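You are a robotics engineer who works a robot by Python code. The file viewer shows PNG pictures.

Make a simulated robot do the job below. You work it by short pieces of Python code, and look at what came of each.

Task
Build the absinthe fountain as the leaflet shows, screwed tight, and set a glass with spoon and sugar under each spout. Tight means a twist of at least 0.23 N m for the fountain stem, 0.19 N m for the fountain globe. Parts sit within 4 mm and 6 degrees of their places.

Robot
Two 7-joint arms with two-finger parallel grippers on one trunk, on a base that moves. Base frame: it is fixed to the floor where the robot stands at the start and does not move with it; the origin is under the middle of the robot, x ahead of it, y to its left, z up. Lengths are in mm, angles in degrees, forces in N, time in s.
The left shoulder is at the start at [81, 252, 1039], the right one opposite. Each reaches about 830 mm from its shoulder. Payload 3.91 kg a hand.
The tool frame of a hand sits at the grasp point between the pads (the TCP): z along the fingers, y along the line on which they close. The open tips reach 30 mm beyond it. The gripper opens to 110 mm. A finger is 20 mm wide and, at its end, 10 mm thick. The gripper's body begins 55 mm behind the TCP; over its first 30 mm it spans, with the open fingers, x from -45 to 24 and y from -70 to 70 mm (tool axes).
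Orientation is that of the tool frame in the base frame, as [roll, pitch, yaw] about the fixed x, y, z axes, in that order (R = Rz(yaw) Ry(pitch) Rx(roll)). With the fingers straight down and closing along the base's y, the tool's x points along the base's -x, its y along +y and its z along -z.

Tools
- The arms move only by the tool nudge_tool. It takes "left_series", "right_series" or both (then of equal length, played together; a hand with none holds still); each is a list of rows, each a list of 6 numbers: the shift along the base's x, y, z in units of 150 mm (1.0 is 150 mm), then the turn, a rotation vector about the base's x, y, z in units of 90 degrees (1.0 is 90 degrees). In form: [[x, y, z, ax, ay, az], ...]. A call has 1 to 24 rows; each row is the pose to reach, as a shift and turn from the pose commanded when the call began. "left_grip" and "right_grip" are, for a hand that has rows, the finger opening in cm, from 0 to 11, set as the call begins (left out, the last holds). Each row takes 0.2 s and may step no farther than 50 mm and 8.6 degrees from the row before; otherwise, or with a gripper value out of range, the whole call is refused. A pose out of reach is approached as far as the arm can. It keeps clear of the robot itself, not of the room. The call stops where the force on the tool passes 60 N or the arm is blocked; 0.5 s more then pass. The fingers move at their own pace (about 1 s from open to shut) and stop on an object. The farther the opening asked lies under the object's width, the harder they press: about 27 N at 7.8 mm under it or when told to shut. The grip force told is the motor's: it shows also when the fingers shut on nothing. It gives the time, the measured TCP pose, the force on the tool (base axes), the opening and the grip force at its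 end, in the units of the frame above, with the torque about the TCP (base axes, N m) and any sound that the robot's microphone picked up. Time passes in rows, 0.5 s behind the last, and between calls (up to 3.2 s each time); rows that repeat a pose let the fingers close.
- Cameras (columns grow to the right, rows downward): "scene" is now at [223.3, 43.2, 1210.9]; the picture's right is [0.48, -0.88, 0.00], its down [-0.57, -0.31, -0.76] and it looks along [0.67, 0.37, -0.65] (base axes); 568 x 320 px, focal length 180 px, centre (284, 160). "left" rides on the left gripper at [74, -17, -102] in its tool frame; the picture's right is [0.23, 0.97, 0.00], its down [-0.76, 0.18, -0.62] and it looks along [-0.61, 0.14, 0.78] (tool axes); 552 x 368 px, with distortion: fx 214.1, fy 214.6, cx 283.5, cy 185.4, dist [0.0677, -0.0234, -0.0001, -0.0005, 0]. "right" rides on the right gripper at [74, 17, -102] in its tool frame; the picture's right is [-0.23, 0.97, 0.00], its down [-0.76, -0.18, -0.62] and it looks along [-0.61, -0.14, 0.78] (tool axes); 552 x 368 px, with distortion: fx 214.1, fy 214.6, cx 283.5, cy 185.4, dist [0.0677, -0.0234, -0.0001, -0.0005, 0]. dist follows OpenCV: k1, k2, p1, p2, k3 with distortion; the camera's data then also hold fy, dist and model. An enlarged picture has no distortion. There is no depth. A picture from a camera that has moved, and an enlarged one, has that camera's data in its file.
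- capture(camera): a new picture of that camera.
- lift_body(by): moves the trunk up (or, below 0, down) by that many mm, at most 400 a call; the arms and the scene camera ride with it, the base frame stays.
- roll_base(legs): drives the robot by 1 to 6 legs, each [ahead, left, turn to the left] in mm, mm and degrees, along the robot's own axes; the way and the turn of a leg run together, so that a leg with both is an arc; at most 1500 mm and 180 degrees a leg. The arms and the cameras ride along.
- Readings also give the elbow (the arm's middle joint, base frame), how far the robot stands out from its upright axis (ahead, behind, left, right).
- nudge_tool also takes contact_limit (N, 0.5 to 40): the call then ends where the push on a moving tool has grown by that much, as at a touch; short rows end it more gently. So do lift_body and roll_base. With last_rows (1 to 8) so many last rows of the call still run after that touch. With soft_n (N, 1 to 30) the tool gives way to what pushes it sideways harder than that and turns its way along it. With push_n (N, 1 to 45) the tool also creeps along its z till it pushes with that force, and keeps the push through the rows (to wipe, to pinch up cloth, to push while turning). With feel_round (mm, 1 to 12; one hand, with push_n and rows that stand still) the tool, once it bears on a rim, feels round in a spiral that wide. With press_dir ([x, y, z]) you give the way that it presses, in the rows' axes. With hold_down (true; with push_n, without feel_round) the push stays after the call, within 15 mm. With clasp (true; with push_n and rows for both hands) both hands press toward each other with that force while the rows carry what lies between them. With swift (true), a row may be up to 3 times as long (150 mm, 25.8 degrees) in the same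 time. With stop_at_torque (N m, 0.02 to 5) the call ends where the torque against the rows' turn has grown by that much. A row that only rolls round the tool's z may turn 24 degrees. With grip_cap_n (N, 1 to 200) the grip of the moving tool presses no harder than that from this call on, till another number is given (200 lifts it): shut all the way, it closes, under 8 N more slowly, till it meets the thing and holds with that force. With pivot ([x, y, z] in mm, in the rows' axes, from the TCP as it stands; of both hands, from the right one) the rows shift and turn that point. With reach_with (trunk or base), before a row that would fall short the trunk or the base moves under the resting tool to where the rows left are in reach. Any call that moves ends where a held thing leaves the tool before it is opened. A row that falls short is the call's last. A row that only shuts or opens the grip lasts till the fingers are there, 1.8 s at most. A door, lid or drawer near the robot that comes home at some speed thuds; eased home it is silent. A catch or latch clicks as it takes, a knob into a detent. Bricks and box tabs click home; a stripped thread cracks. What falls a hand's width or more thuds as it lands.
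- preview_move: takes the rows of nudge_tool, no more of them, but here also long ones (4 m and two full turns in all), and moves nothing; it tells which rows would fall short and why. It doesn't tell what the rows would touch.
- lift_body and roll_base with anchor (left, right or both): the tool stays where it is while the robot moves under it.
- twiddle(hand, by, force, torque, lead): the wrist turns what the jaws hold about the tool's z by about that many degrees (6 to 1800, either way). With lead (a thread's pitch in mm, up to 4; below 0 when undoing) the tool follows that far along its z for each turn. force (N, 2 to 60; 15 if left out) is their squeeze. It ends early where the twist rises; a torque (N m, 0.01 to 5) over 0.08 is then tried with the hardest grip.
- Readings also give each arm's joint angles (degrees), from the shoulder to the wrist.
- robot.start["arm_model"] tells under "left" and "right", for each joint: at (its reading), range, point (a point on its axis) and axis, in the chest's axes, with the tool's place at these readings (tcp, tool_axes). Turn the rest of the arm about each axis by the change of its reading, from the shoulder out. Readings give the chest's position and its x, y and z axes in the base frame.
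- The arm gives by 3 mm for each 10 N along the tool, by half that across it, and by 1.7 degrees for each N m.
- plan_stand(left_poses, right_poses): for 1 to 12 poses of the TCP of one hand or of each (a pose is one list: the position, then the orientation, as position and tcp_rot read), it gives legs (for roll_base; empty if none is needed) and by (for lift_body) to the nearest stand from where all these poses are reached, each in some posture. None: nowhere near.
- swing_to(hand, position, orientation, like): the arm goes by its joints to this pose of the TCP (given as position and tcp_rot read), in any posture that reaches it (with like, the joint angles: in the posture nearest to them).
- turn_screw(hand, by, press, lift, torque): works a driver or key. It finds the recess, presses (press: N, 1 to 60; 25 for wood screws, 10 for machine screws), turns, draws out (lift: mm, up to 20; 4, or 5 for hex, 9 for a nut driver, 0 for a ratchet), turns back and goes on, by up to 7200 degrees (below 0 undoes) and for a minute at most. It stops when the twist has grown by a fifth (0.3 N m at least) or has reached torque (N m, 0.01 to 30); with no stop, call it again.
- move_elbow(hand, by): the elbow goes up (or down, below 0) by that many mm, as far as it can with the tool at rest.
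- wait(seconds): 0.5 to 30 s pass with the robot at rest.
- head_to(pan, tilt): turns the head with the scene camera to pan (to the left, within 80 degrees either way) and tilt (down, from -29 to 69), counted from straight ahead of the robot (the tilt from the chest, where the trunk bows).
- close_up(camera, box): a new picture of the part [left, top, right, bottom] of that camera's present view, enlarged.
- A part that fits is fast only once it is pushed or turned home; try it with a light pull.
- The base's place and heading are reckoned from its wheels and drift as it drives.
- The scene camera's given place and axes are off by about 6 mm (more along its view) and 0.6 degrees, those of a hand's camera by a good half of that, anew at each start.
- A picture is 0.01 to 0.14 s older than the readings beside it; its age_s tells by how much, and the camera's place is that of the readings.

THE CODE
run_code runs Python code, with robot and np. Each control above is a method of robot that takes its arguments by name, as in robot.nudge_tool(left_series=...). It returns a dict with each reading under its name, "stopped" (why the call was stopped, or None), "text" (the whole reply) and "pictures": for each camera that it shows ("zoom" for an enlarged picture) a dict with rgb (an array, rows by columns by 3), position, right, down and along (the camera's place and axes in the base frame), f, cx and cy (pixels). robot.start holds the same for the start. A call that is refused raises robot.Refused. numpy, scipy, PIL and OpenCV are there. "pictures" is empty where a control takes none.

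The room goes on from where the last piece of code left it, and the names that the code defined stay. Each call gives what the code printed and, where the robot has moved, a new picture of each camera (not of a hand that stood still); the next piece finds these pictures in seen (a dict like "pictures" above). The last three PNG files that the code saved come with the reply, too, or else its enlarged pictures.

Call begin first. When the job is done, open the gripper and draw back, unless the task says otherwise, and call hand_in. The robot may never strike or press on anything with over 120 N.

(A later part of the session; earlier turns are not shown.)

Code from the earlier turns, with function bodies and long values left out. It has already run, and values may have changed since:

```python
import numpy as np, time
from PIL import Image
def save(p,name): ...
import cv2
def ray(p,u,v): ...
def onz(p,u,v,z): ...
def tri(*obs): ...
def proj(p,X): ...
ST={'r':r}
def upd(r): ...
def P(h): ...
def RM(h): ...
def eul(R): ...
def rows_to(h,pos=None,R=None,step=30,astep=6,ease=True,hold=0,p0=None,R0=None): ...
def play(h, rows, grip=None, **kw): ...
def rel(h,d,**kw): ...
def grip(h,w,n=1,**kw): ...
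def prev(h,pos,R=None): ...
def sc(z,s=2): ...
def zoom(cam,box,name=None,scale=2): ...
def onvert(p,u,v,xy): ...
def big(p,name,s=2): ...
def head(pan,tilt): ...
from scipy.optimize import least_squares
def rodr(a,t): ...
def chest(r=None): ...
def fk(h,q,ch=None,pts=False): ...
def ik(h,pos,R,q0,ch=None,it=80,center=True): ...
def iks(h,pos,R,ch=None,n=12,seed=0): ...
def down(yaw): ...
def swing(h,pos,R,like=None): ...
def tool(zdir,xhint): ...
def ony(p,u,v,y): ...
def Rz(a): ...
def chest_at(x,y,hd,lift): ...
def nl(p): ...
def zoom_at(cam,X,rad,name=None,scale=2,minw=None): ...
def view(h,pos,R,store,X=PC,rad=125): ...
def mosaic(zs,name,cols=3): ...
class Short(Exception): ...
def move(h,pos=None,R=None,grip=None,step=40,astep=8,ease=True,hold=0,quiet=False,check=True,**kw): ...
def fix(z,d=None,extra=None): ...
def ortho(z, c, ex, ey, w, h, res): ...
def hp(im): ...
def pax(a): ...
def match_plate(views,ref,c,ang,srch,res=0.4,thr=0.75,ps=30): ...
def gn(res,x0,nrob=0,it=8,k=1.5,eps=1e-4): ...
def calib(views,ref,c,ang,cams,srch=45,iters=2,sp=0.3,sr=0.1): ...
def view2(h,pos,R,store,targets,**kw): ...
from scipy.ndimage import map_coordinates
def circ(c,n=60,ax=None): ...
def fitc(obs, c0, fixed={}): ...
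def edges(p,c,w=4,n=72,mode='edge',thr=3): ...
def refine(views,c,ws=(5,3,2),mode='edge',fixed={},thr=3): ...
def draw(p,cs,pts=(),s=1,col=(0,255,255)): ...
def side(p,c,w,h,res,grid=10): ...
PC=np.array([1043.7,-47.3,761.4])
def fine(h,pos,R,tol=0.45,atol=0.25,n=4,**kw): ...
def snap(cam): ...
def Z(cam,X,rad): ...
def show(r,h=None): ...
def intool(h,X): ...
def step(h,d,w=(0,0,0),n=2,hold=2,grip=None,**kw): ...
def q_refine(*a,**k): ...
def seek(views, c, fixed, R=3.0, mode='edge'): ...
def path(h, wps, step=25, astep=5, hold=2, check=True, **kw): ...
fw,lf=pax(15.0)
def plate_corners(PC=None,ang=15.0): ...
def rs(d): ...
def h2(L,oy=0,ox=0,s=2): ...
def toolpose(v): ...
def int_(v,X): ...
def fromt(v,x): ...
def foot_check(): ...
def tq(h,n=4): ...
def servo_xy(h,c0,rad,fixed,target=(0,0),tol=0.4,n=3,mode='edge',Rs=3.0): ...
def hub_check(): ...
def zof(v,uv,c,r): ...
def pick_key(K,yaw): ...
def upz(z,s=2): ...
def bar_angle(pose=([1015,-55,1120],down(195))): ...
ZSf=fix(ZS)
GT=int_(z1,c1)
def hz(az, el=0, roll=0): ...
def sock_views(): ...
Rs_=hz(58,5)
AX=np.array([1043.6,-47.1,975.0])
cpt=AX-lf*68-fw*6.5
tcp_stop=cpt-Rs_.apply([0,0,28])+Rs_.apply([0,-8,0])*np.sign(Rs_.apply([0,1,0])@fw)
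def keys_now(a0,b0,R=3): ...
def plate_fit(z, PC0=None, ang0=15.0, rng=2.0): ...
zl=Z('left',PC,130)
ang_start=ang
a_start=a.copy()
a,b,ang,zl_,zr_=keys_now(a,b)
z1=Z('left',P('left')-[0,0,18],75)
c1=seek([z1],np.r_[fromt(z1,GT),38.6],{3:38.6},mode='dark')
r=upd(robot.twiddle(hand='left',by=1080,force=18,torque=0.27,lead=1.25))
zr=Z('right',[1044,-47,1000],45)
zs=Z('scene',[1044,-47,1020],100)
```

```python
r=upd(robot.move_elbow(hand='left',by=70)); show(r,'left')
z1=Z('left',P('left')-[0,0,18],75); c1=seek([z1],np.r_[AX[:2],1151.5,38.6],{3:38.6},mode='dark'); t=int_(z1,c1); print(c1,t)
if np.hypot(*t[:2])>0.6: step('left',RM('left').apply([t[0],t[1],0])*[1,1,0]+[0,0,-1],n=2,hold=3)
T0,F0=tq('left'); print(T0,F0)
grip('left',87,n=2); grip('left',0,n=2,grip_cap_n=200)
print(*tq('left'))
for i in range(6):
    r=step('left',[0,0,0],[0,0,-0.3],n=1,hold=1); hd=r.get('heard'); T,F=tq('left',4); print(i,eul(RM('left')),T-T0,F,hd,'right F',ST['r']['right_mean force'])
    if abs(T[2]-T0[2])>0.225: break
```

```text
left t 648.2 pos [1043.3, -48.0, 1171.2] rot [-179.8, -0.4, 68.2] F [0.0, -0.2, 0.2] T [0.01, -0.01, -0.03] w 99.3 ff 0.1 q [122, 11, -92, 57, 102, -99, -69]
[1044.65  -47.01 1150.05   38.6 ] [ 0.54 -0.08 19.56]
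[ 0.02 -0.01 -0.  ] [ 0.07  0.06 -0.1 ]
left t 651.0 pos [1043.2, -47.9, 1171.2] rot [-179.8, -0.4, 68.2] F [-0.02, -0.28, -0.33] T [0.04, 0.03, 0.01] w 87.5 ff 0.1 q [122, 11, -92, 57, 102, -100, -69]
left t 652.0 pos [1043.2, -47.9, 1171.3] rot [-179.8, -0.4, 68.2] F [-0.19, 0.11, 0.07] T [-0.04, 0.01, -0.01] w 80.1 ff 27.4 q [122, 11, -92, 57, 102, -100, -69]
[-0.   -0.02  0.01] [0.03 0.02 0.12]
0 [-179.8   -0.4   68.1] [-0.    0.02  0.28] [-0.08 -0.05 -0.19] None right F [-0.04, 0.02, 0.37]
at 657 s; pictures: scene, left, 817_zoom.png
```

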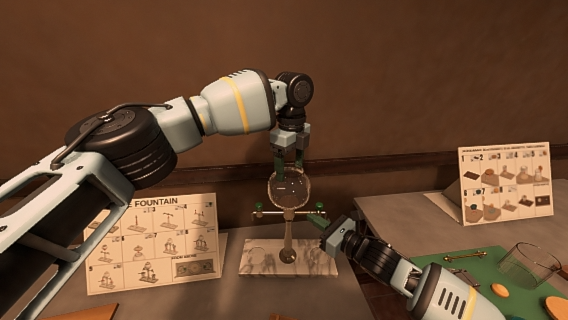

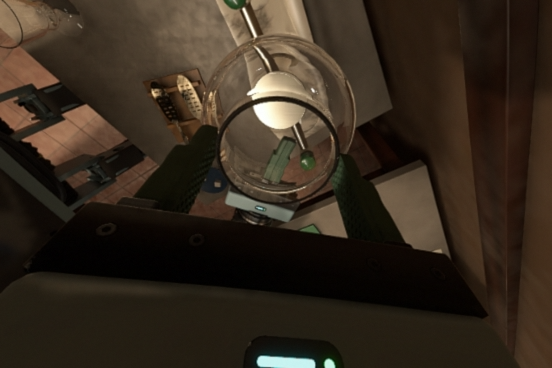

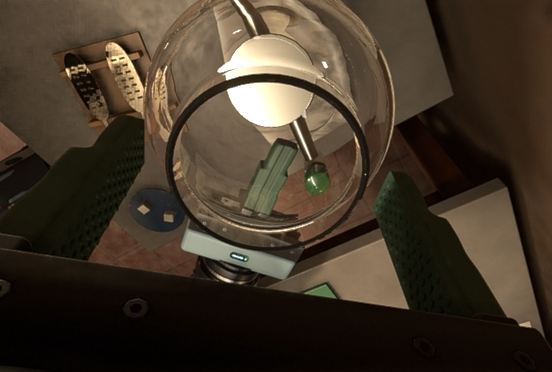

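```python
grip('left',104,n=2)
show(step('right',-fw*40,n=5,hold=1),'right')
move('right',[930,-290,1030],hz(45,10),step=25)
move('left',P('left')+[0,0,50],RM('left'),step=15,quiet=True)
move('left',[1030,-51,1220],down(130),quiet=True)
move('left',[1000,-59,1215],down(195),hold=3)
zl=Z('left',PC+[0,0,60],150); print('plate',plate_fit(zl))
a,b,ang,zl_,zr_=keys_now(a,b,4); print(a,b,ang)
z1=Z('left',[1044,-47,1151],70); GR=seek([z1],np.r_[AX[:2],1151,38.6],{3:38.6},mode='dark'); print(GR)
mosaic([draw(zl_,[a]),draw(zr_,[b]),draw(z1,[GR]),zl],'a.png',2)
```

```text
left t 657.4 pos [1043.2, -48.0, 1171.3] rot [-179.7, -0.4, 67.8] F [0.09, -0.49, -0.32] T [-0.01, -0.02, -0.04] w 104.4 ff 0.1 q [122, 11, -92, 57, 102, -100, -69]
right t 658.6 pos [993.5, -143.9, 990.8] rot [178.5, -84.9, 59.2] F [0.9, 0.3, -0.2] T [-0.01, 0.01, 0.03] w 0.0 ff 20.0 q [59, 33, -65, 102, 22, -9, -150]
right t 661.1 pos [928.7, -291.5, 1030.6] rot [-179.4, -80.2, 44.9] F [0.1, 0.0, -0.3] T [-0.01, -0.02, 0.0] w 0.0 ff 20.3 q [39, 56, -45, 130, 14, -23, -138]
left t 668.5 pos [998.7, -59.6, 1215.6] rot [179.9, 0.3, -165.2] F [0.13, 0.11, 0.25] T [-0.01, 0.03, -0.01] w 104.4 ff 0.0 q [133, 15, -99, 68, 114, -98, 65]
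plate (array([1042.66,  -47.83,   14.79]), 124, np.float64(0.19956708586464345))
[1018.6    43.84 1021.5    11.39] [1068.45 -139.41 1021.5    11.39] 105.21578498517309
[1044.54  -46.9  1151.15   38.6 ]
at 669 s; pictures: scene, right, left, a.png
```

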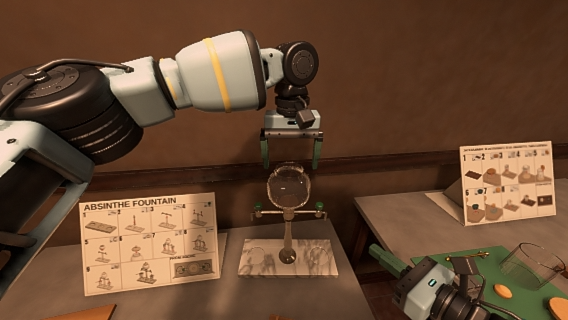

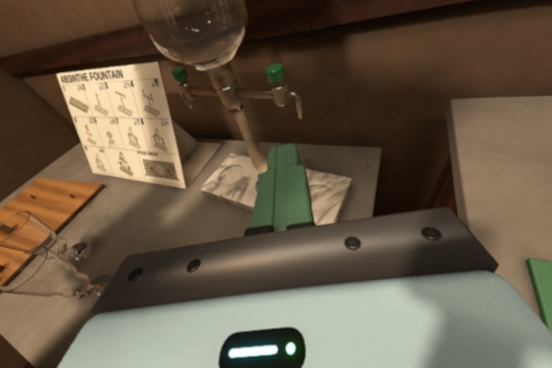

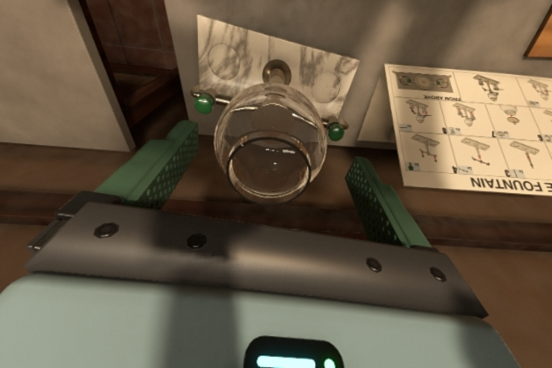

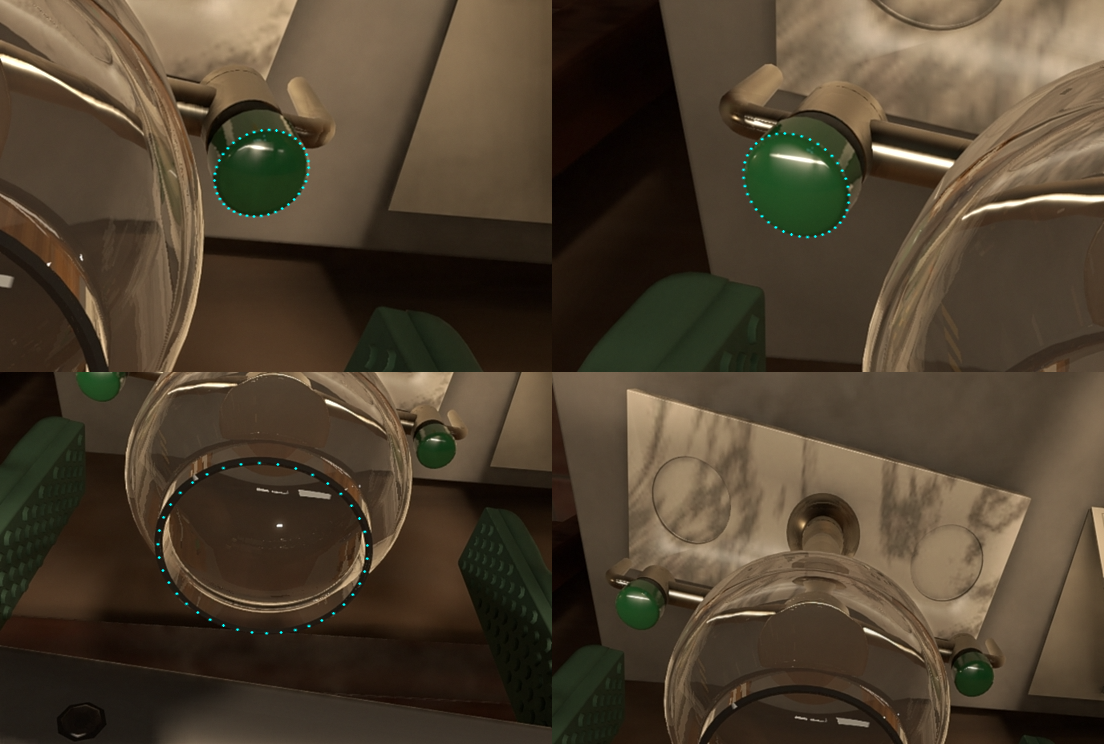

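```python
fw,lf=pax(14.8)
path('left',[([900,20,1170],down(195)),([790,180,1090],down(185)),([630,400,1020],down(170))],step=35,astep=7)
VD=[]
TD={'lid':([405,535,775],58),'knob':([405,535,790],22)}
view2('left',[470,500,930],down(190),VD,TD)
view2('left',[450,520,900],down(110),VD,TD)
view2('left',[410,500,900],down(270),VD,TD)
mosaic([v[k] for k in ('lid','knob') for v in VD],'a.png',3)
```

```text
left t 673.3 pos [630.5, 398.4, 1018.6] rot [-179.9, -0.2, 170.0] F [-0.4, 0.04, 0.06] T [0.04, 0.0, -0.01] w 104.4 ff 0.1 q [124, 122, -100, 126, 85, -99, -9]
[470.5 500.4 930.9] [-179.6    0.2 -169.8] [123, 142, -106, 107, 76, -88, -26]
[449.1 520.9 900.9] [179.8   0.1 110. ] [114, 139, -112, 100, 82, -74, -110]
[410.6 499.9 898.9] [179.8   0.  -89.9] [93, 139, -114, 103, 93, -56, 48]
at 687 s; pictures: scene, left, a.png
```

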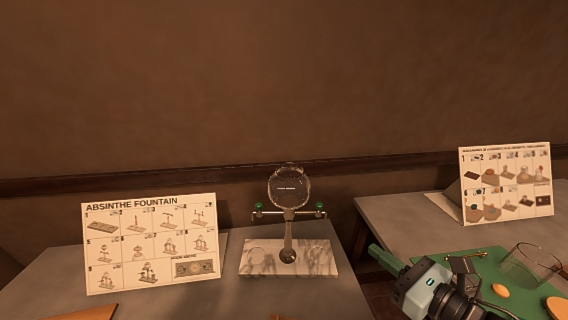

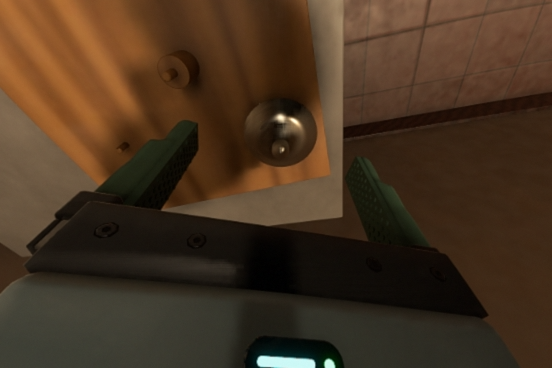

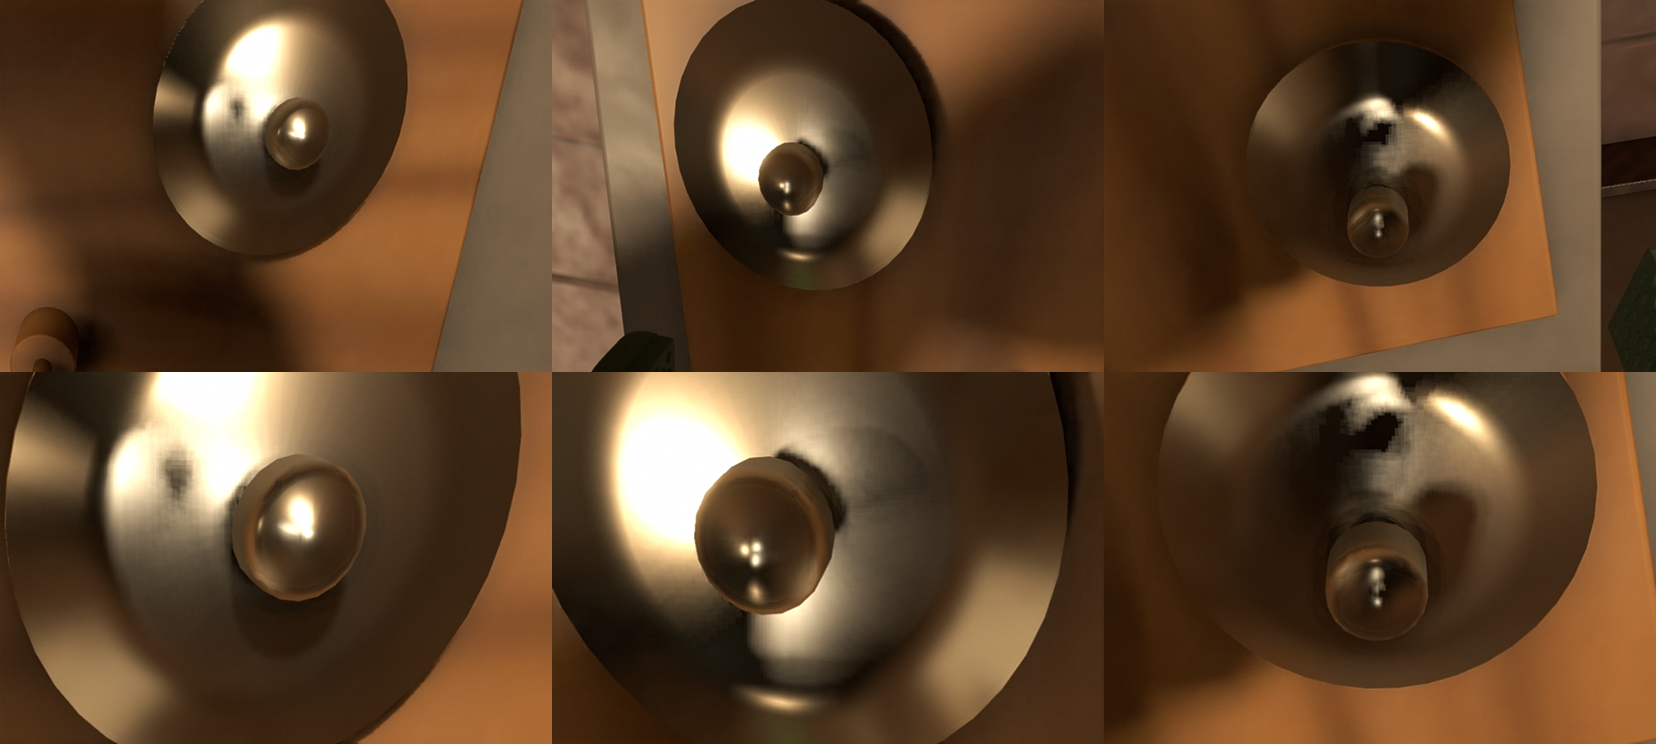

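```python
LD,e=fitc([(VD[0]['lid'],[(153,140),(255,255),(407,90),(360,205),(175,32)]),(VD[1]['lid'],[(122,130),(262,290),(380,160),(150,30),(160,232)]),(VD[2]['lid'],[(143,160),(275,286),(406,165),(275,38)])],[405,535,765,43]); print(LD,e)
LD=refine([v['lid'] for v in VD],LD,ws=(4,2))
KN,e=fitc([(VD[0]['knob'],[(365,150),(298,228),(246,165),(310,88)]),(VD[1]['knob'],[(143,165),(215,241),(278,175),(210,100)]),(VD[2]['knob'],[(222,217),(273,268),(324,217),(273,172)])],[405,535,795,9]); print(KN,e)
print('knob lower edge',fitc([(VD[2]['knob'],[(273,149)])],[KN[0],KN[1],785,KN[3]],{0:KN[0],1:KN[1],3:KN[3]})[0])
g0=tri((ZSf,193,505),(ZSf,193,505.1))
l0,e=fitc([(ZSf,[(132,585),(160,608),(250,575),(323,495),(290,470)])],LD,{2:LD[2],3:LD[3]}); print(l0,e)
mosaic([draw(v[k],[LD,KN]) for k in ('lid','knob') for v in VD],'a.png',3)
Image.fromarray(side(ZSf,np.r_[l0[:2],780],110,110,0.15)).save('b.png')
```

```text
[400.3  537.51 767.94  42.86] 0.45630089135310337
circle [400.71 537.39 772.58  41.89] err 0.138 [25, 55, 10]
[400.94 536.45 801.58   9.08] 0.22970983814731377
knob lower edge [400.94 536.45 790.76   9.08]
[401.38 519.4  772.58  41.89] 0.3790067223579061
at 687 s; pictures: a.png, b.png
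```

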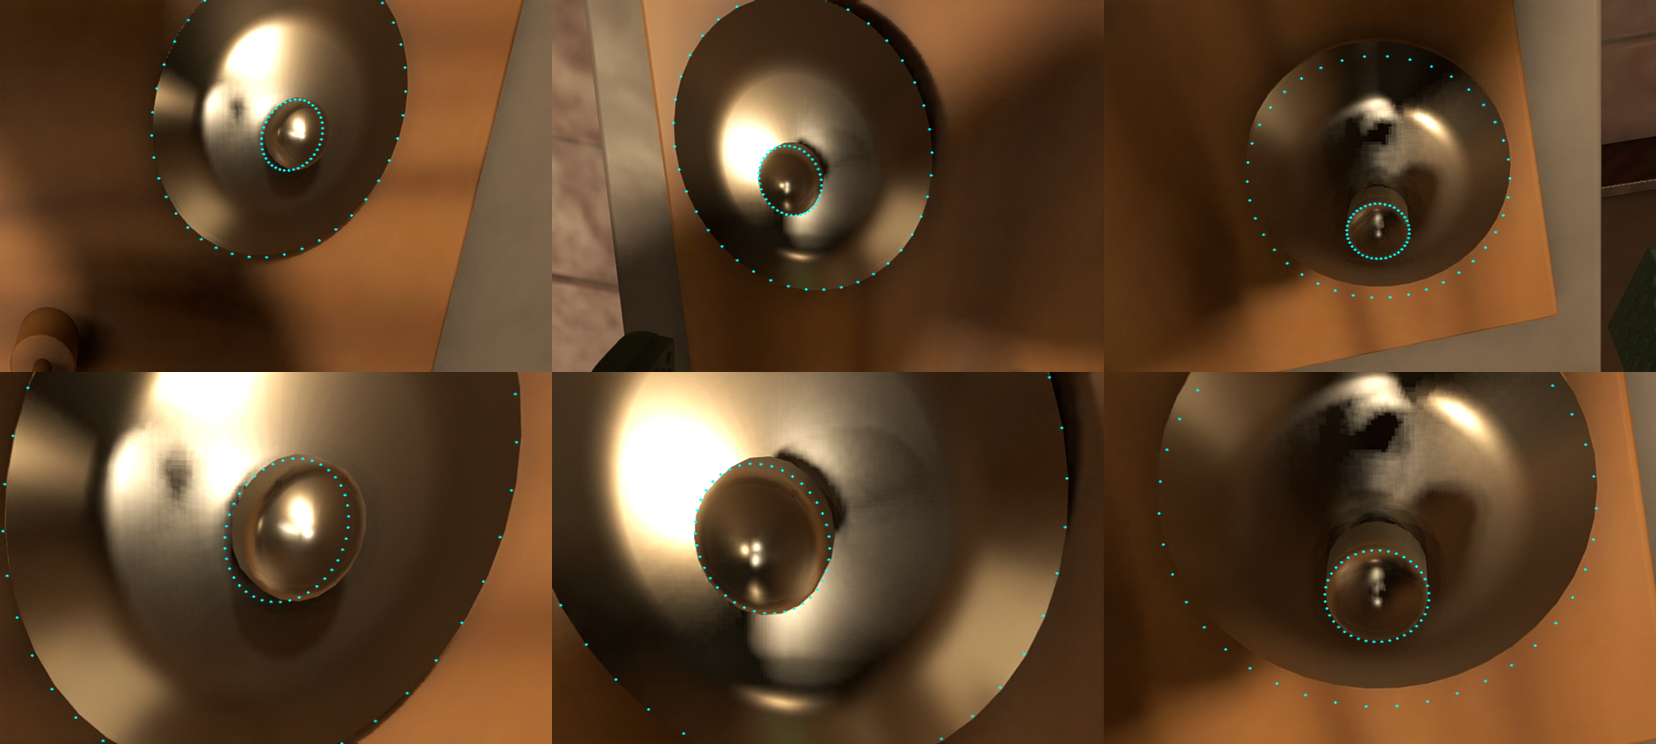

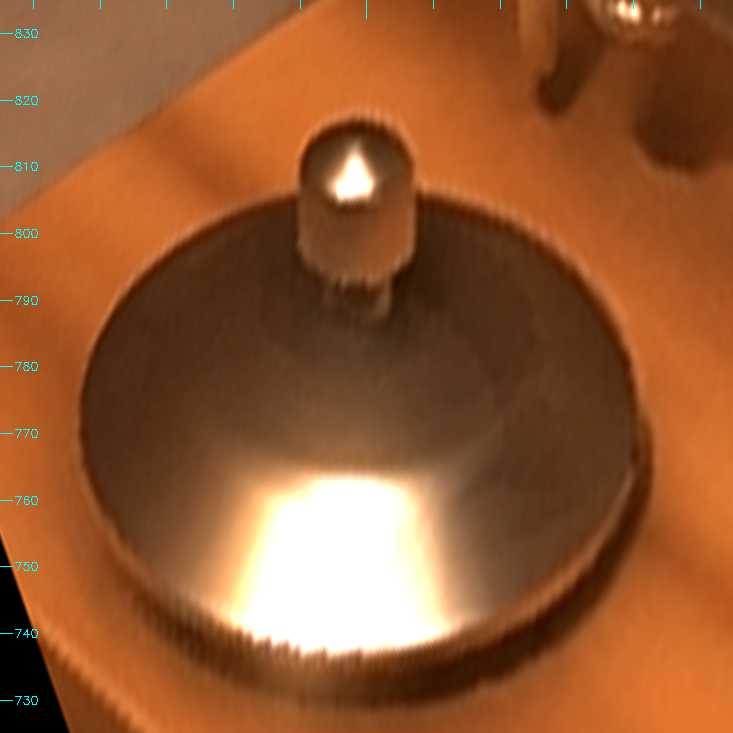

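```python
pts=[[(153,140),(255,255),(407,90),(360,205),(175,32)],[(122,130),(262,290),(380,160),(150,30),(160,232)],[(143,160),(275,286),(406,165),(275,40)]]
cs=[]
for v,pt in zip(VD,pts):
    c,e=fitc([(v['lid'],pt)],[401,537,765,43],{3:43}); c=refine([v['lid']],c,ws=(3,2),fixed={3:43}); cs.append(c)
LD=np.mean(cs,0); print(LD)
for v,pt in zip(VD,[[(365,150),(298,228),(246,165),(310,88)],[(143,165),(215,241),(278,175),(210,100)],[(222,217),(273,268),(324,217),(273,172)]]):
    print(fitc([(v['knob'],pt)],[401,537,800,9],{3:9})[0])
mosaic([draw(v['lid'],[c]) for v,c in zip(VD,cs)],'a.png',3)
```

```text
circle [399.89 539.13 765.32  43.  ] err 0.058 [47]
circle [400.61 535.96 766.22  43.  ] err 0.013 [64]
circle [401.07 536.59 765.18  43.  ] err 0.068 [63]
[400.52 537.23 765.57  43.  ]
[399.84 540.39 796.64   9.  ]
[401.07 535.49 799.31   9.  ]
[401.36 534.01 804.79   9.  ]
at 687 s; pictures: a.png
```

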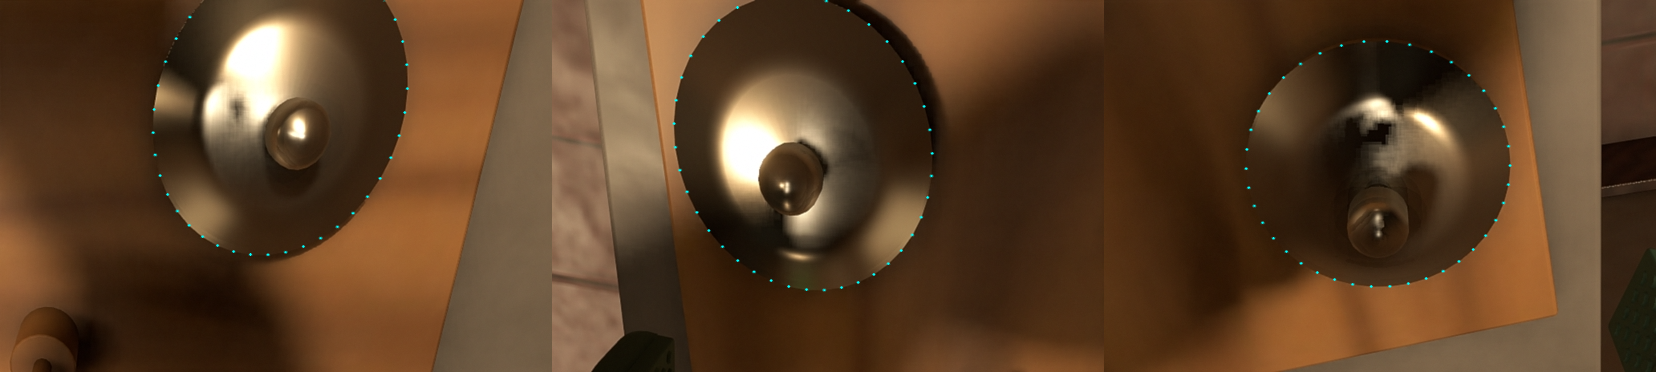

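```python
move('left',[400.5,537.2,880],down(180),grip=44,hold=3)
z1,c,t=servo_xy('left',LD,62,{3:43},tol=0.8,n=1)
show(step('left',[0,0,-(t[2]-53)],n=10,hold=3,contact_limit=4),'left')
z1,c,t=servo_xy('left',c,68,{3:43},tol=0.5,n=2)
mosaic([draw(z1,[c,np.r_[c[:2],801,9],np.r_[c[:2],791,9]],s=2)],'a.png',1)
```

```text
left t 691.5 pos [400.3, 535.9, 880.2] rot [-179.7, -0.2, -179.8] F [-0.09, -0.22, -0.28] T [0.02, -0.01, 0.03] w 44.5 ff 0.0 q [100, 136, -117, 92, 94, -58, -49]
circle [401.83 536.42 765.67  43.  ] in tool [ -0.56  -0.64 114.12]
circle [401.86 536.37 765.74  43.  ] in tool [ -0.62  -0.62 114.15]
left t 695.8 pos [402.6, 537.9, 818.4] rot [-179.7, -0.2, -179.8] F [0.2, -0.07, 0.13] T [0.02, 0.0, 0.01] w 44.5 ff 0.2 q [108, 132, -129, 86, 92, -52, -49]
circle [398.87 533.24 768.48  43.  ] in tool [ 4.24 -5.97 50.9 ]
circle [398.51 530.48 769.61  43.  ] in tool [-1.41 -2.02 48.88]
circle [403.26 530.71 764.71  43.  ] in tool [-4.83  1.05 54.74]
at 698 s; pictures: scene, left, a.png
```

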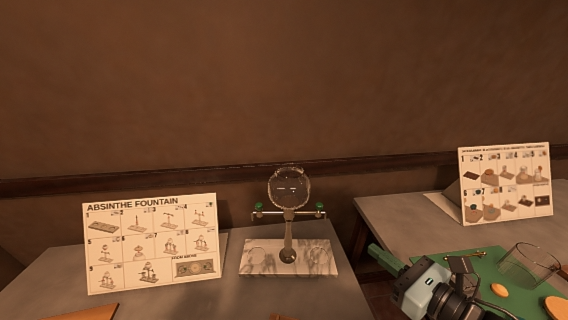

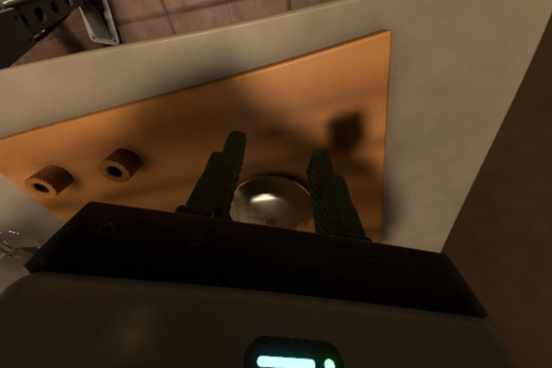

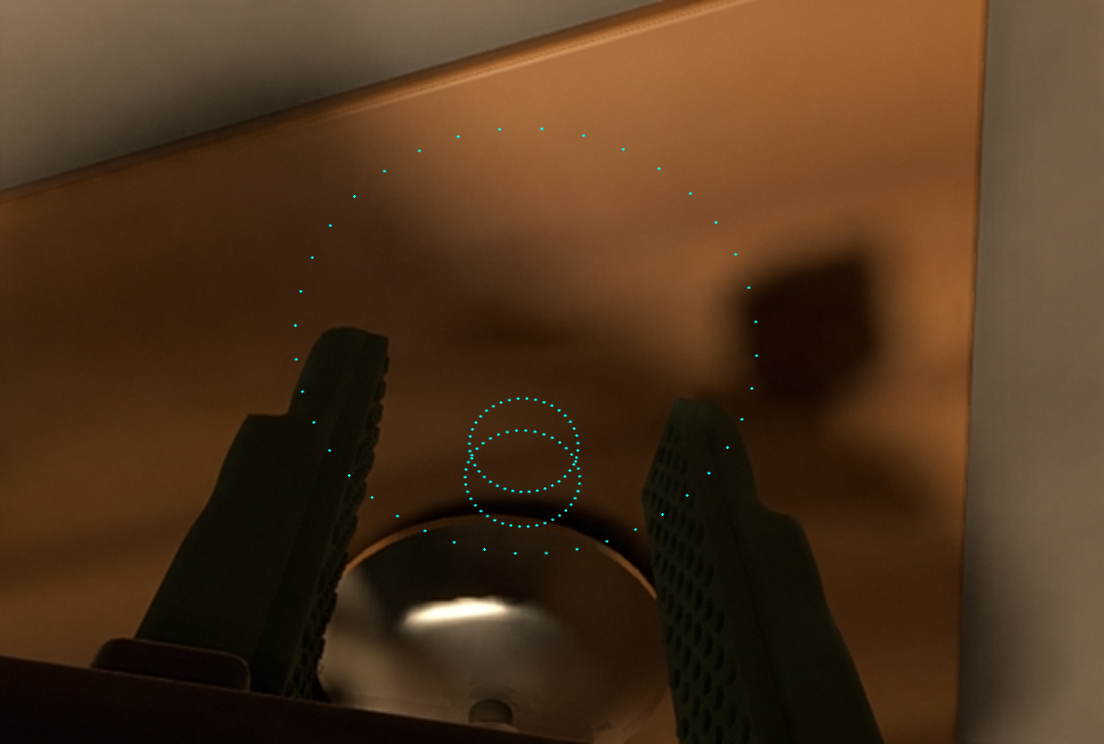

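```python
f=snap('left'); print(ST['r']['text'][:900])
print('sleeves',onz(f,40,187,771.5),onz(f,113,170,771.5),'corner',onz(f,390,31,753))
print('lid near edge',onz(f,268,176,765.5))
move('left',P('left')+[0,0,110],down(180),step=20,hold=2)
f=snap('left'); big(f,'a.png')
```

```text
t: 698.0
left_position: [397.6, 529.6, 820.1]
left_tcp_rot: [-179.7, -0.2, -179.8]
left_wrist_force: [-0.3, 0.1, -0.4]
left_mean force: [0.21, -0.3, 0.19]
left_ft_torque: [0.02, 0.0, -0.01]
left_grip_width: 44.5
left_finger_force: 0.0
left_joint angles: [106.5, 132.8, -128.7, 88.0, 91.6, -51.7, -48.3]
left_elbow: [262.1, 330.4, 1202.1]
right_position: [928.6, -291.7, 1030.6]
right_tcp_rot: [-179.4, -80.2, 44.9]
right_wrist_force: [-0.7, 0.3, 0.3]
right_mean force: [0.06, -0.12, 0.04]
right_ft_torque: [0.01, 0.0, 0.01]
right_grip_width: 0.0
right_finger_force: 20.0
right_joint angles: [39.0, 56.2, -44.8, 129.9, 13.9, -22.5, -138.1]
right_elbow: [624.4, -681.0, 1041.7]
left joints allow a turn about the tool's z of: [120.0, -220.0]
trunk travel left (down, up): [-473.0, 42.0]
robot x, y, heading: [462.8, -170.3, 3.3]
stands out: [487.0, 280.0, 761.0, 593.0]
chest position: [479.1, -171.5, 
sleeves [488.6  341.46 771.5 ] [455.92 404.14 771.5 ] corner [320.43 583.44 753.  ]
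lid near edge [437.44 528.26 765.5 ]
left t 700.3 pos [398.4, 528.3, 929.9] rot [179.7, -0.3, 179.7] F [-0.6, -0.08, 0.57] T [-0.02, -0.01, 0.02] w 44.5 ff 0.1 q [94, 140, -109, 98, 96, -62, -48]
at 700 s; pictures: scene, left, a.png
```

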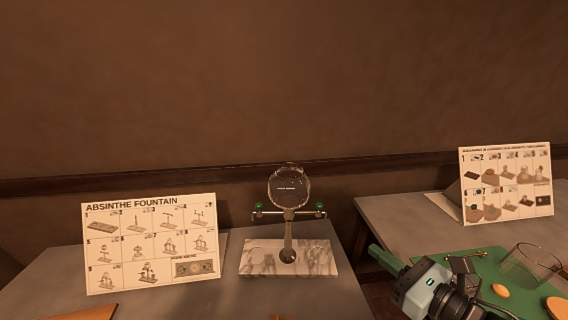

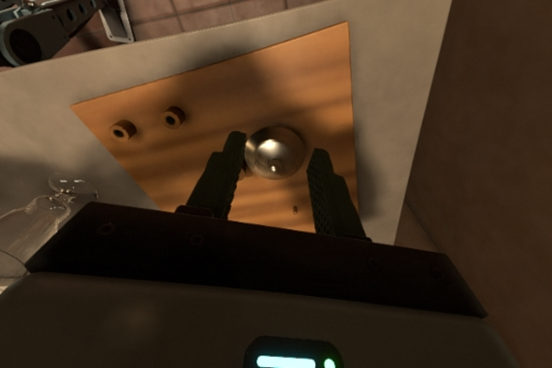

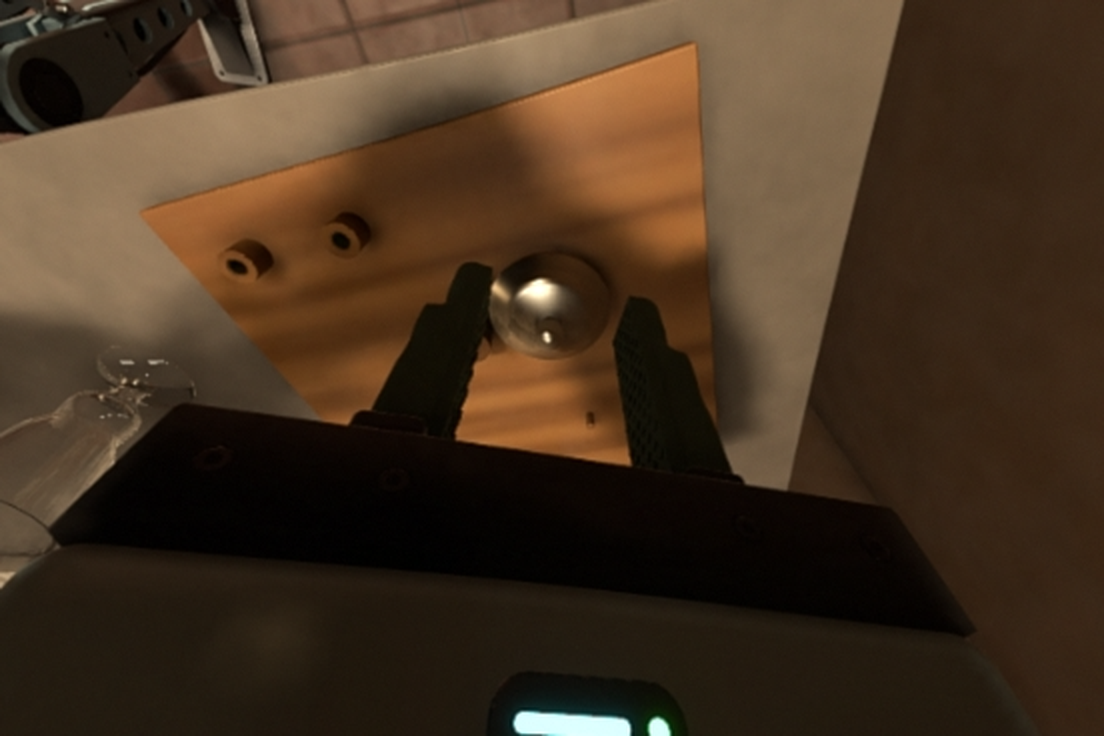

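```python
import glob,os
fs=sorted(glob.glob('*_zoom.png'),key=lambda s:int(s.split('_')[0]))[-6:]; print(fs)
mosaic([np.array(Image.open(f_).convert('RGB')) for f_ in fs],'a.png',3)
l1=onz(f,275,153,765.5); print(l1)
VD=[]
TD={'lid':(l1,70)}
view2('left',[470,535,920],down(180),VD,TD)
view2('left',[480,530,920],down(110),VD,TD)
mosaic([draw(v['lid'],[],s=1.5) for v in VD],'b.png',2)
```

```text
[]
Traceback (most recent call last):
  File "code96", line 3, in <module>
    mosaic([np.array(Image.open(f_).convert('RGB')) for f_ in fs],'a.png',3)
    ~~~~~~^^^^^^^^^^^^^^^^^^^^^^^^^^^^^^^^^^^^^^^^^^^^^^^^^^^^^^^^^^^^^^^^^^
  File "code21", line 20, in mosaic
    ims=[z['rgb'] if isinstance(z,dict) else z for z in zs]; H=max(i.shape[0] for i in ims);W=max(i.shape[1] for i in ims)
                                                               ~~~^^^^^^^^^^^^^^^^^^^^^^^^^
ValueError: max() iterable argument is empty
at 700 s; pictures: none, as the robot has not moved
```

```python
print(os.getcwd(),os.listdir('.')[-10:])
l1=onz(f,275,153,765.5); print(l1)
VD=[]
TD={'lid':(l1,70)}
view2('left',[470,535,920],down(180),VD,TD)
view2('left',[480,530,920],down(110),VD,TD)
mosaic([draw(v['lid'],[],s=1.5) for v in VD],'b.png',2)
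```

```text
/workdir/runs/start0 ['.new', 'parts.png', 'a.png', '.mark', 'c.png', '.shown', 'printed.txt', 'parts2.png', 'pics', 'b.png']
[475.14 539.92 765.5 ]
[471.5 535.3 918.4] [180.    0.4 179.8] [95, 131, -108, 98, 95, -62, -39]
[479.  531.5 920.7] [-179.9    0.   110.2] [97, 131, -108, 99, 93, -64, -107]
at 706 s; pictures: scene, left, b.png
```

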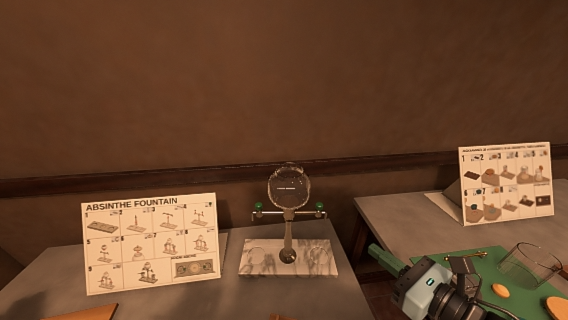

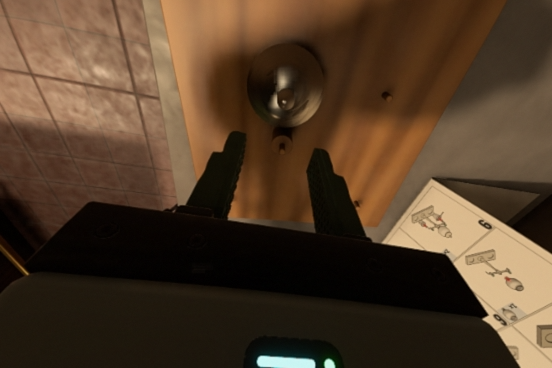

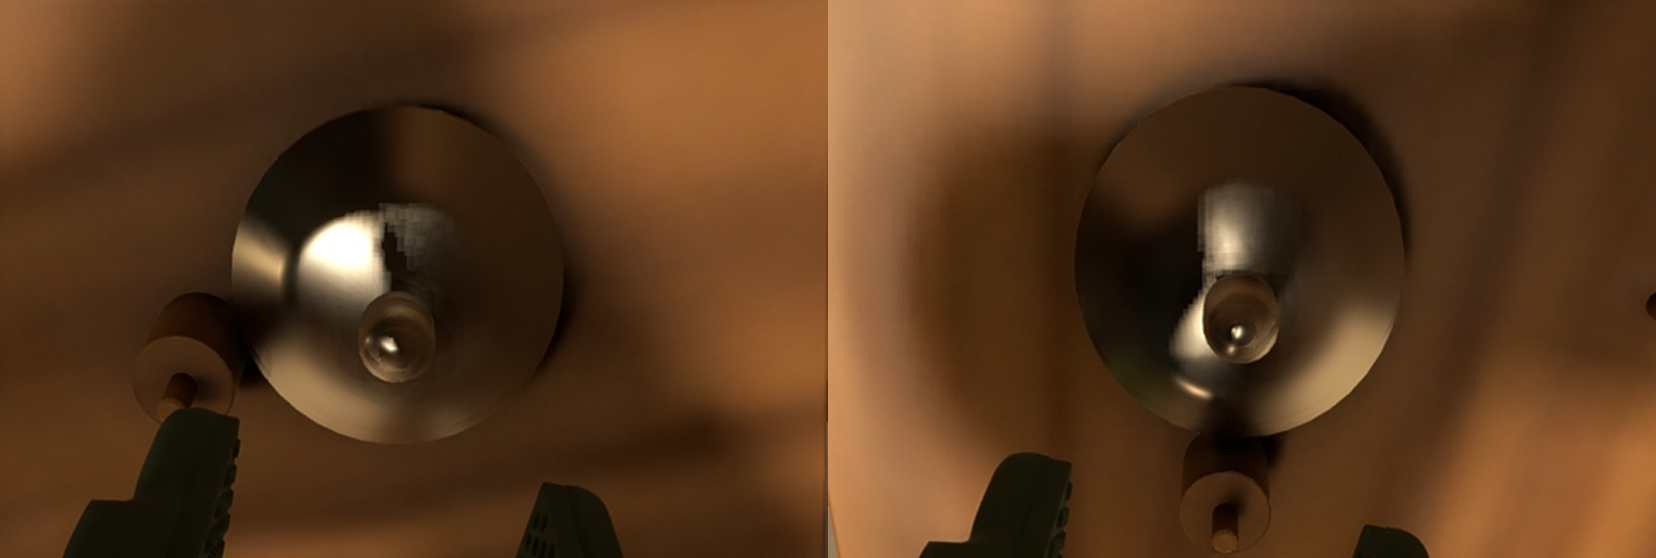

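```python
cs=[]
for v,pt,ox in zip(VD,[[(232,270),(400,105),(563,270),(400,444)],[(1075,265),(1245,85),(1405,260),(1240,437)]],(0,828)):
    c,e=fitc([(v['lid'],h2(pt,0,ox,1.5))],[475,540,765,43],{3:43}); c=refine([v['lid']],c,ws=(3,2),fixed={3:43}); cs.append(c)
LD=np.mean(cs,0); print(LD)
move('left',[LD[0],LD[1],880],down(165),grip=40,hold=3)
ims=[]
z1=Z('left',LD[:3],62); c=seek([z1],LD,{3:43}); t=int_(z1,c); print(c,t); ims.append(draw(z1,[c]))
for tz in (80,62):
    if np.linalg.norm(c[:3]-LD[:3])>4: break
    show(step('left',RM('left').apply([t[0],t[1],0])*[1,1,0]+[0,0,-(t[2]-tz)],n=6,hold=3),'left')
    z1=Z('left',LD[:3],66); c=seek([z1],LD,{3:43}); t=int_(z1,c); print(c,t); ims.append(draw(z1,[c]))
mosaic(ims,'a.png',3)
```

```text
circle [479.95 540.84 765.95  43.  ] err 0.083 [65]
circle [479.7  540.02 765.22  43.  ] err 0.074 [66]
[479.83 540.43 765.59  43.  ]
left t 708.6 pos [480.0, 539.6, 879.0] rot [-179.8, 0.1, 165.1] F [-0.26, 0.26, 0.18] T [0.02, -0.01, 0.0] w 40.4 ff 0.0 q [99, 127, -115, 94, 93, -58, -53]
[480.12 540.41 765.38  43.  ] [ -0.11   0.2  114.28]
left t 710.5 pos [480.0, 540.5, 845.3] rot [-179.8, 0.1, 165.0] F [0.06, -0.07, 0.16] T [-0.01, 0.03, 0.01] w 40.4 ff 0.1 q [101, 124, -122, 91, 93, -53, -54]
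[479.82 540.72 765.91  43.  ] [-0.35 -0.03 79.72]
left t 712.4 pos [480.1, 539.1, 828.7] rot [-179.8, 0.1, 165.1] F [0.14, 0.07, -0.11] T [0.01, -0.01, 0.01] w 40.4 ff 0.0 q [104, 122, -126, 89, 93, -52, -54]
[479.61 541.44 764.02  43.  ] [ 0.69 -0.29 63.11]
at 712 s; pictures: scene, left, a.png
```

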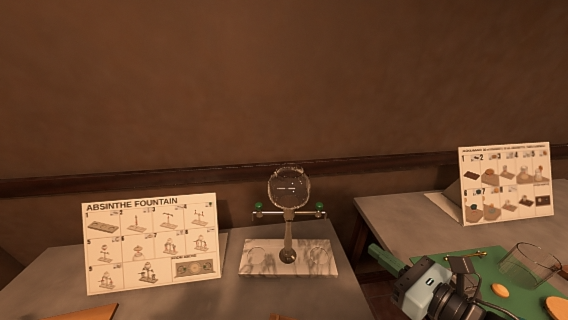

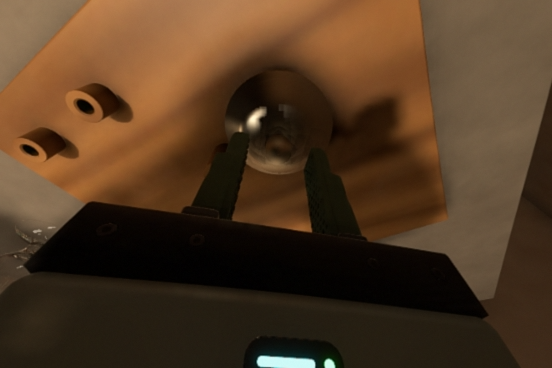

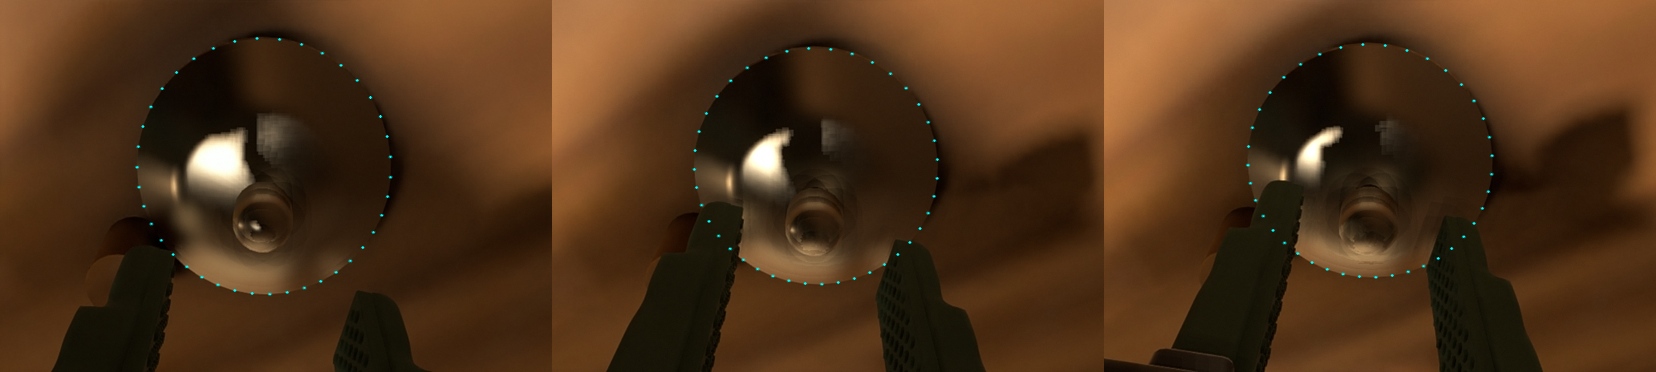

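```python
show(step('left',[0,0,-9],n=6,hold=3),'left')
z1=Z('left',LD[:3],66); c=seek([z1],LD,{3:43}); t=int_(z1,c); print(c,t); ims=[draw(z1,[c])]
if np.linalg.norm(c[:3]-LD[:3])<4 and np.hypot(*t[:2])<1.5:
    grip('left',26,n=2); grip('left',0,n=2)
    show(step('left',[0,0,10],n=5,hold=3),'left')
    show(step('left',[0,0,50],n=6,hold=3),'left')
    z1=Z('left',P('left')-[0,0,54],66); c1=seek([z1],np.r_[fromt(z1,t),43],{3:43}); LT=int_(z1,c1); print(LT); ims.append(draw(z1,[c1]))
mosaic(ims,'a.png',2)
```

```text
left t 714.3 pos [480.4, 539.9, 818.4] rot [-179.8, 0.1, 165.0] F [-0.11, -0.28, 0.02] T [-0.01, 0.0, 0.01] w 40.4 ff 0.0 q [105, 122, -129, 88, 93, -50, -54]
[480.7  540.47 764.72  43.  ] [-0.   -0.14 53.36]
left t 715.1 pos [480.3, 539.9, 818.5] rot [-179.8, 0.1, 165.0] F [0.14, 0.28, -0.09] T [-0.02, -0.04, 0.02] w 26.4 ff 0.1 q [105, 122, -129, 88, 93, -50, -54]
left t 715.9 pos [480.4, 539.9, 818.4] rot [-179.8, 0.1, 165.1] F [0.13, -0.15, 0.14] T [-0.01, 0.01, 0.01] w 16.9 ff 27.0 q [105, 122, -129, 88, 93, -50, -54]
left t 717.6 pos [479.3, 538.8, 828.7] rot [-179.8, 0.1, 165.1] F [-0.01, -0.22, -0.77] T [0.0, 0.0, 0.01] w 16.9 ff 27.6 q [103, 122, -126, 89, 93, -51, -54]
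left t 719.5 pos [479.1, 537.5, 878.6] rot [-179.8, 0.1, 165.0] F [0.51, 0.18, -0.88] T [0.01, 0.01, 0.01] w 16.9 ff 26.5 q [99, 127, -115, 94, 93, -58, -53]
[-0.01 -0.1  53.25]
at 720 s; pictures: scene, left, a.png
```

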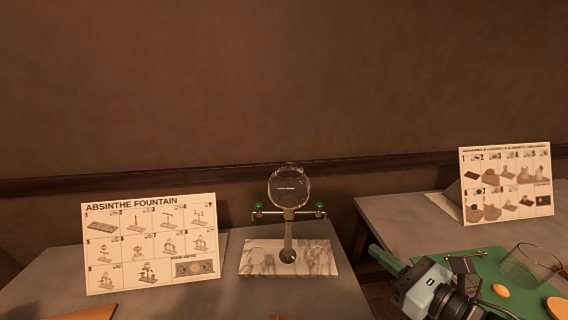

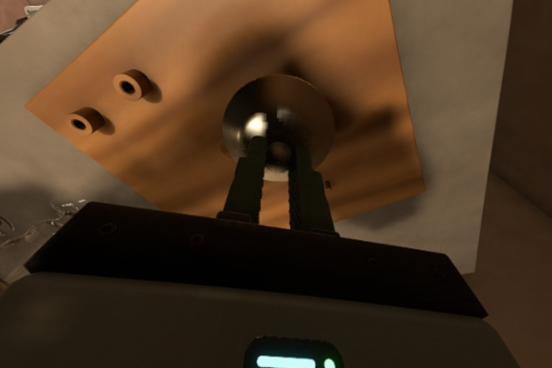

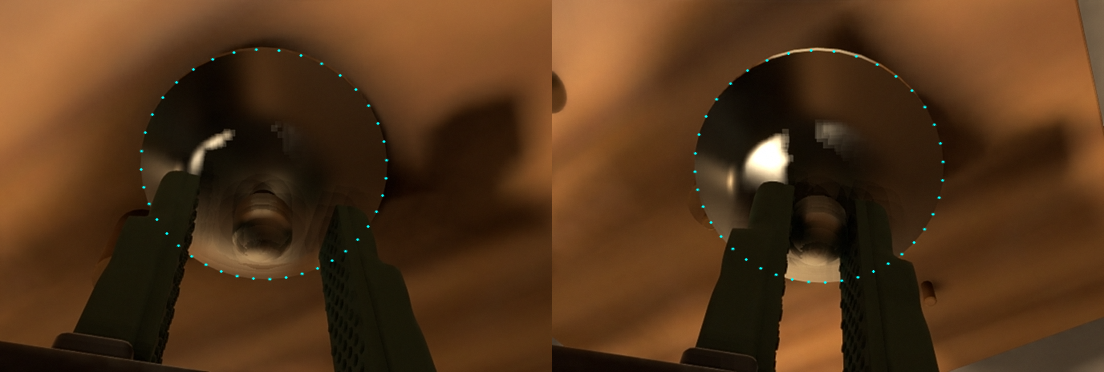

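```python
path('left',[([520,500,1000],down(165)),([680,370,1080],down(180)),([800,160,1120],down(190))],step=28,astep=6)
path('left',[([900,10,1200],down(195)),([960,-40,1245],down(195))],step=22)
print(ST['r']['left_elbow'])
path('left',[([1044,-47,1245],down(195))],step=18)
def lid_check():
    z1=Z('left',[1044,-47,1160],66); g=seek([z1],np.r_[GR[:2],1151.2,38.6],{3:38.6,2:1151.2},mode='dark'); ld=fromt(z1,LT); print('rim',g,'lid',ld,'diff',ld[:2]-g[:2],eul(toolpose(z1)[1]))
    zs=Z('scene',[1044,-47,1165],50)
    mosaic([draw(z1,[g,np.r_[ld,43]],s=1.5),side(zs,[1044,-47,1165],130,100,0.18)],'a.png',2); return ld,g
ld,g=lid_check()
```

```text
left t 725.5 pos [800.3, 162.5, 1119.4] rot [179.8, -0.2, -170.3] F [0.32, 0.37, -0.8] T [0.04, -0.01, -0.02] w 16.9 ff 27.2 q [94, 67, -57, 127, 99, -110, 67]
left t 729.5 pos [960.7, -40.0, 1245.1] rot [179.9, 0.3, -164.9] F [-0.19, -0.02, -0.62] T [0.0, 0.02, 0.03] w 16.9 ff 27.1 q [131, 21, -88, 78, 110, -105, 72]
[772.3, 189.5, 1348.7]
left t 731.5 pos [1042.8, -47.2, 1245.4] rot [-179.9, 0.0, -164.8] F [-0.04, -0.14, -0.77] T [-0.01, 0.03, -0.02] w 16.9 ff 27.3 q [127, 7, -90, 45, 103, -106, 53]
rim [1042.72  -45.97 1151.2    38.6 ] lid [1042.36  -46.   1190.72] diff [-0.36 -0.03] [-179.95   -0.17 -164.94]
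at 732 s; pictures: scene, left, a.png
```

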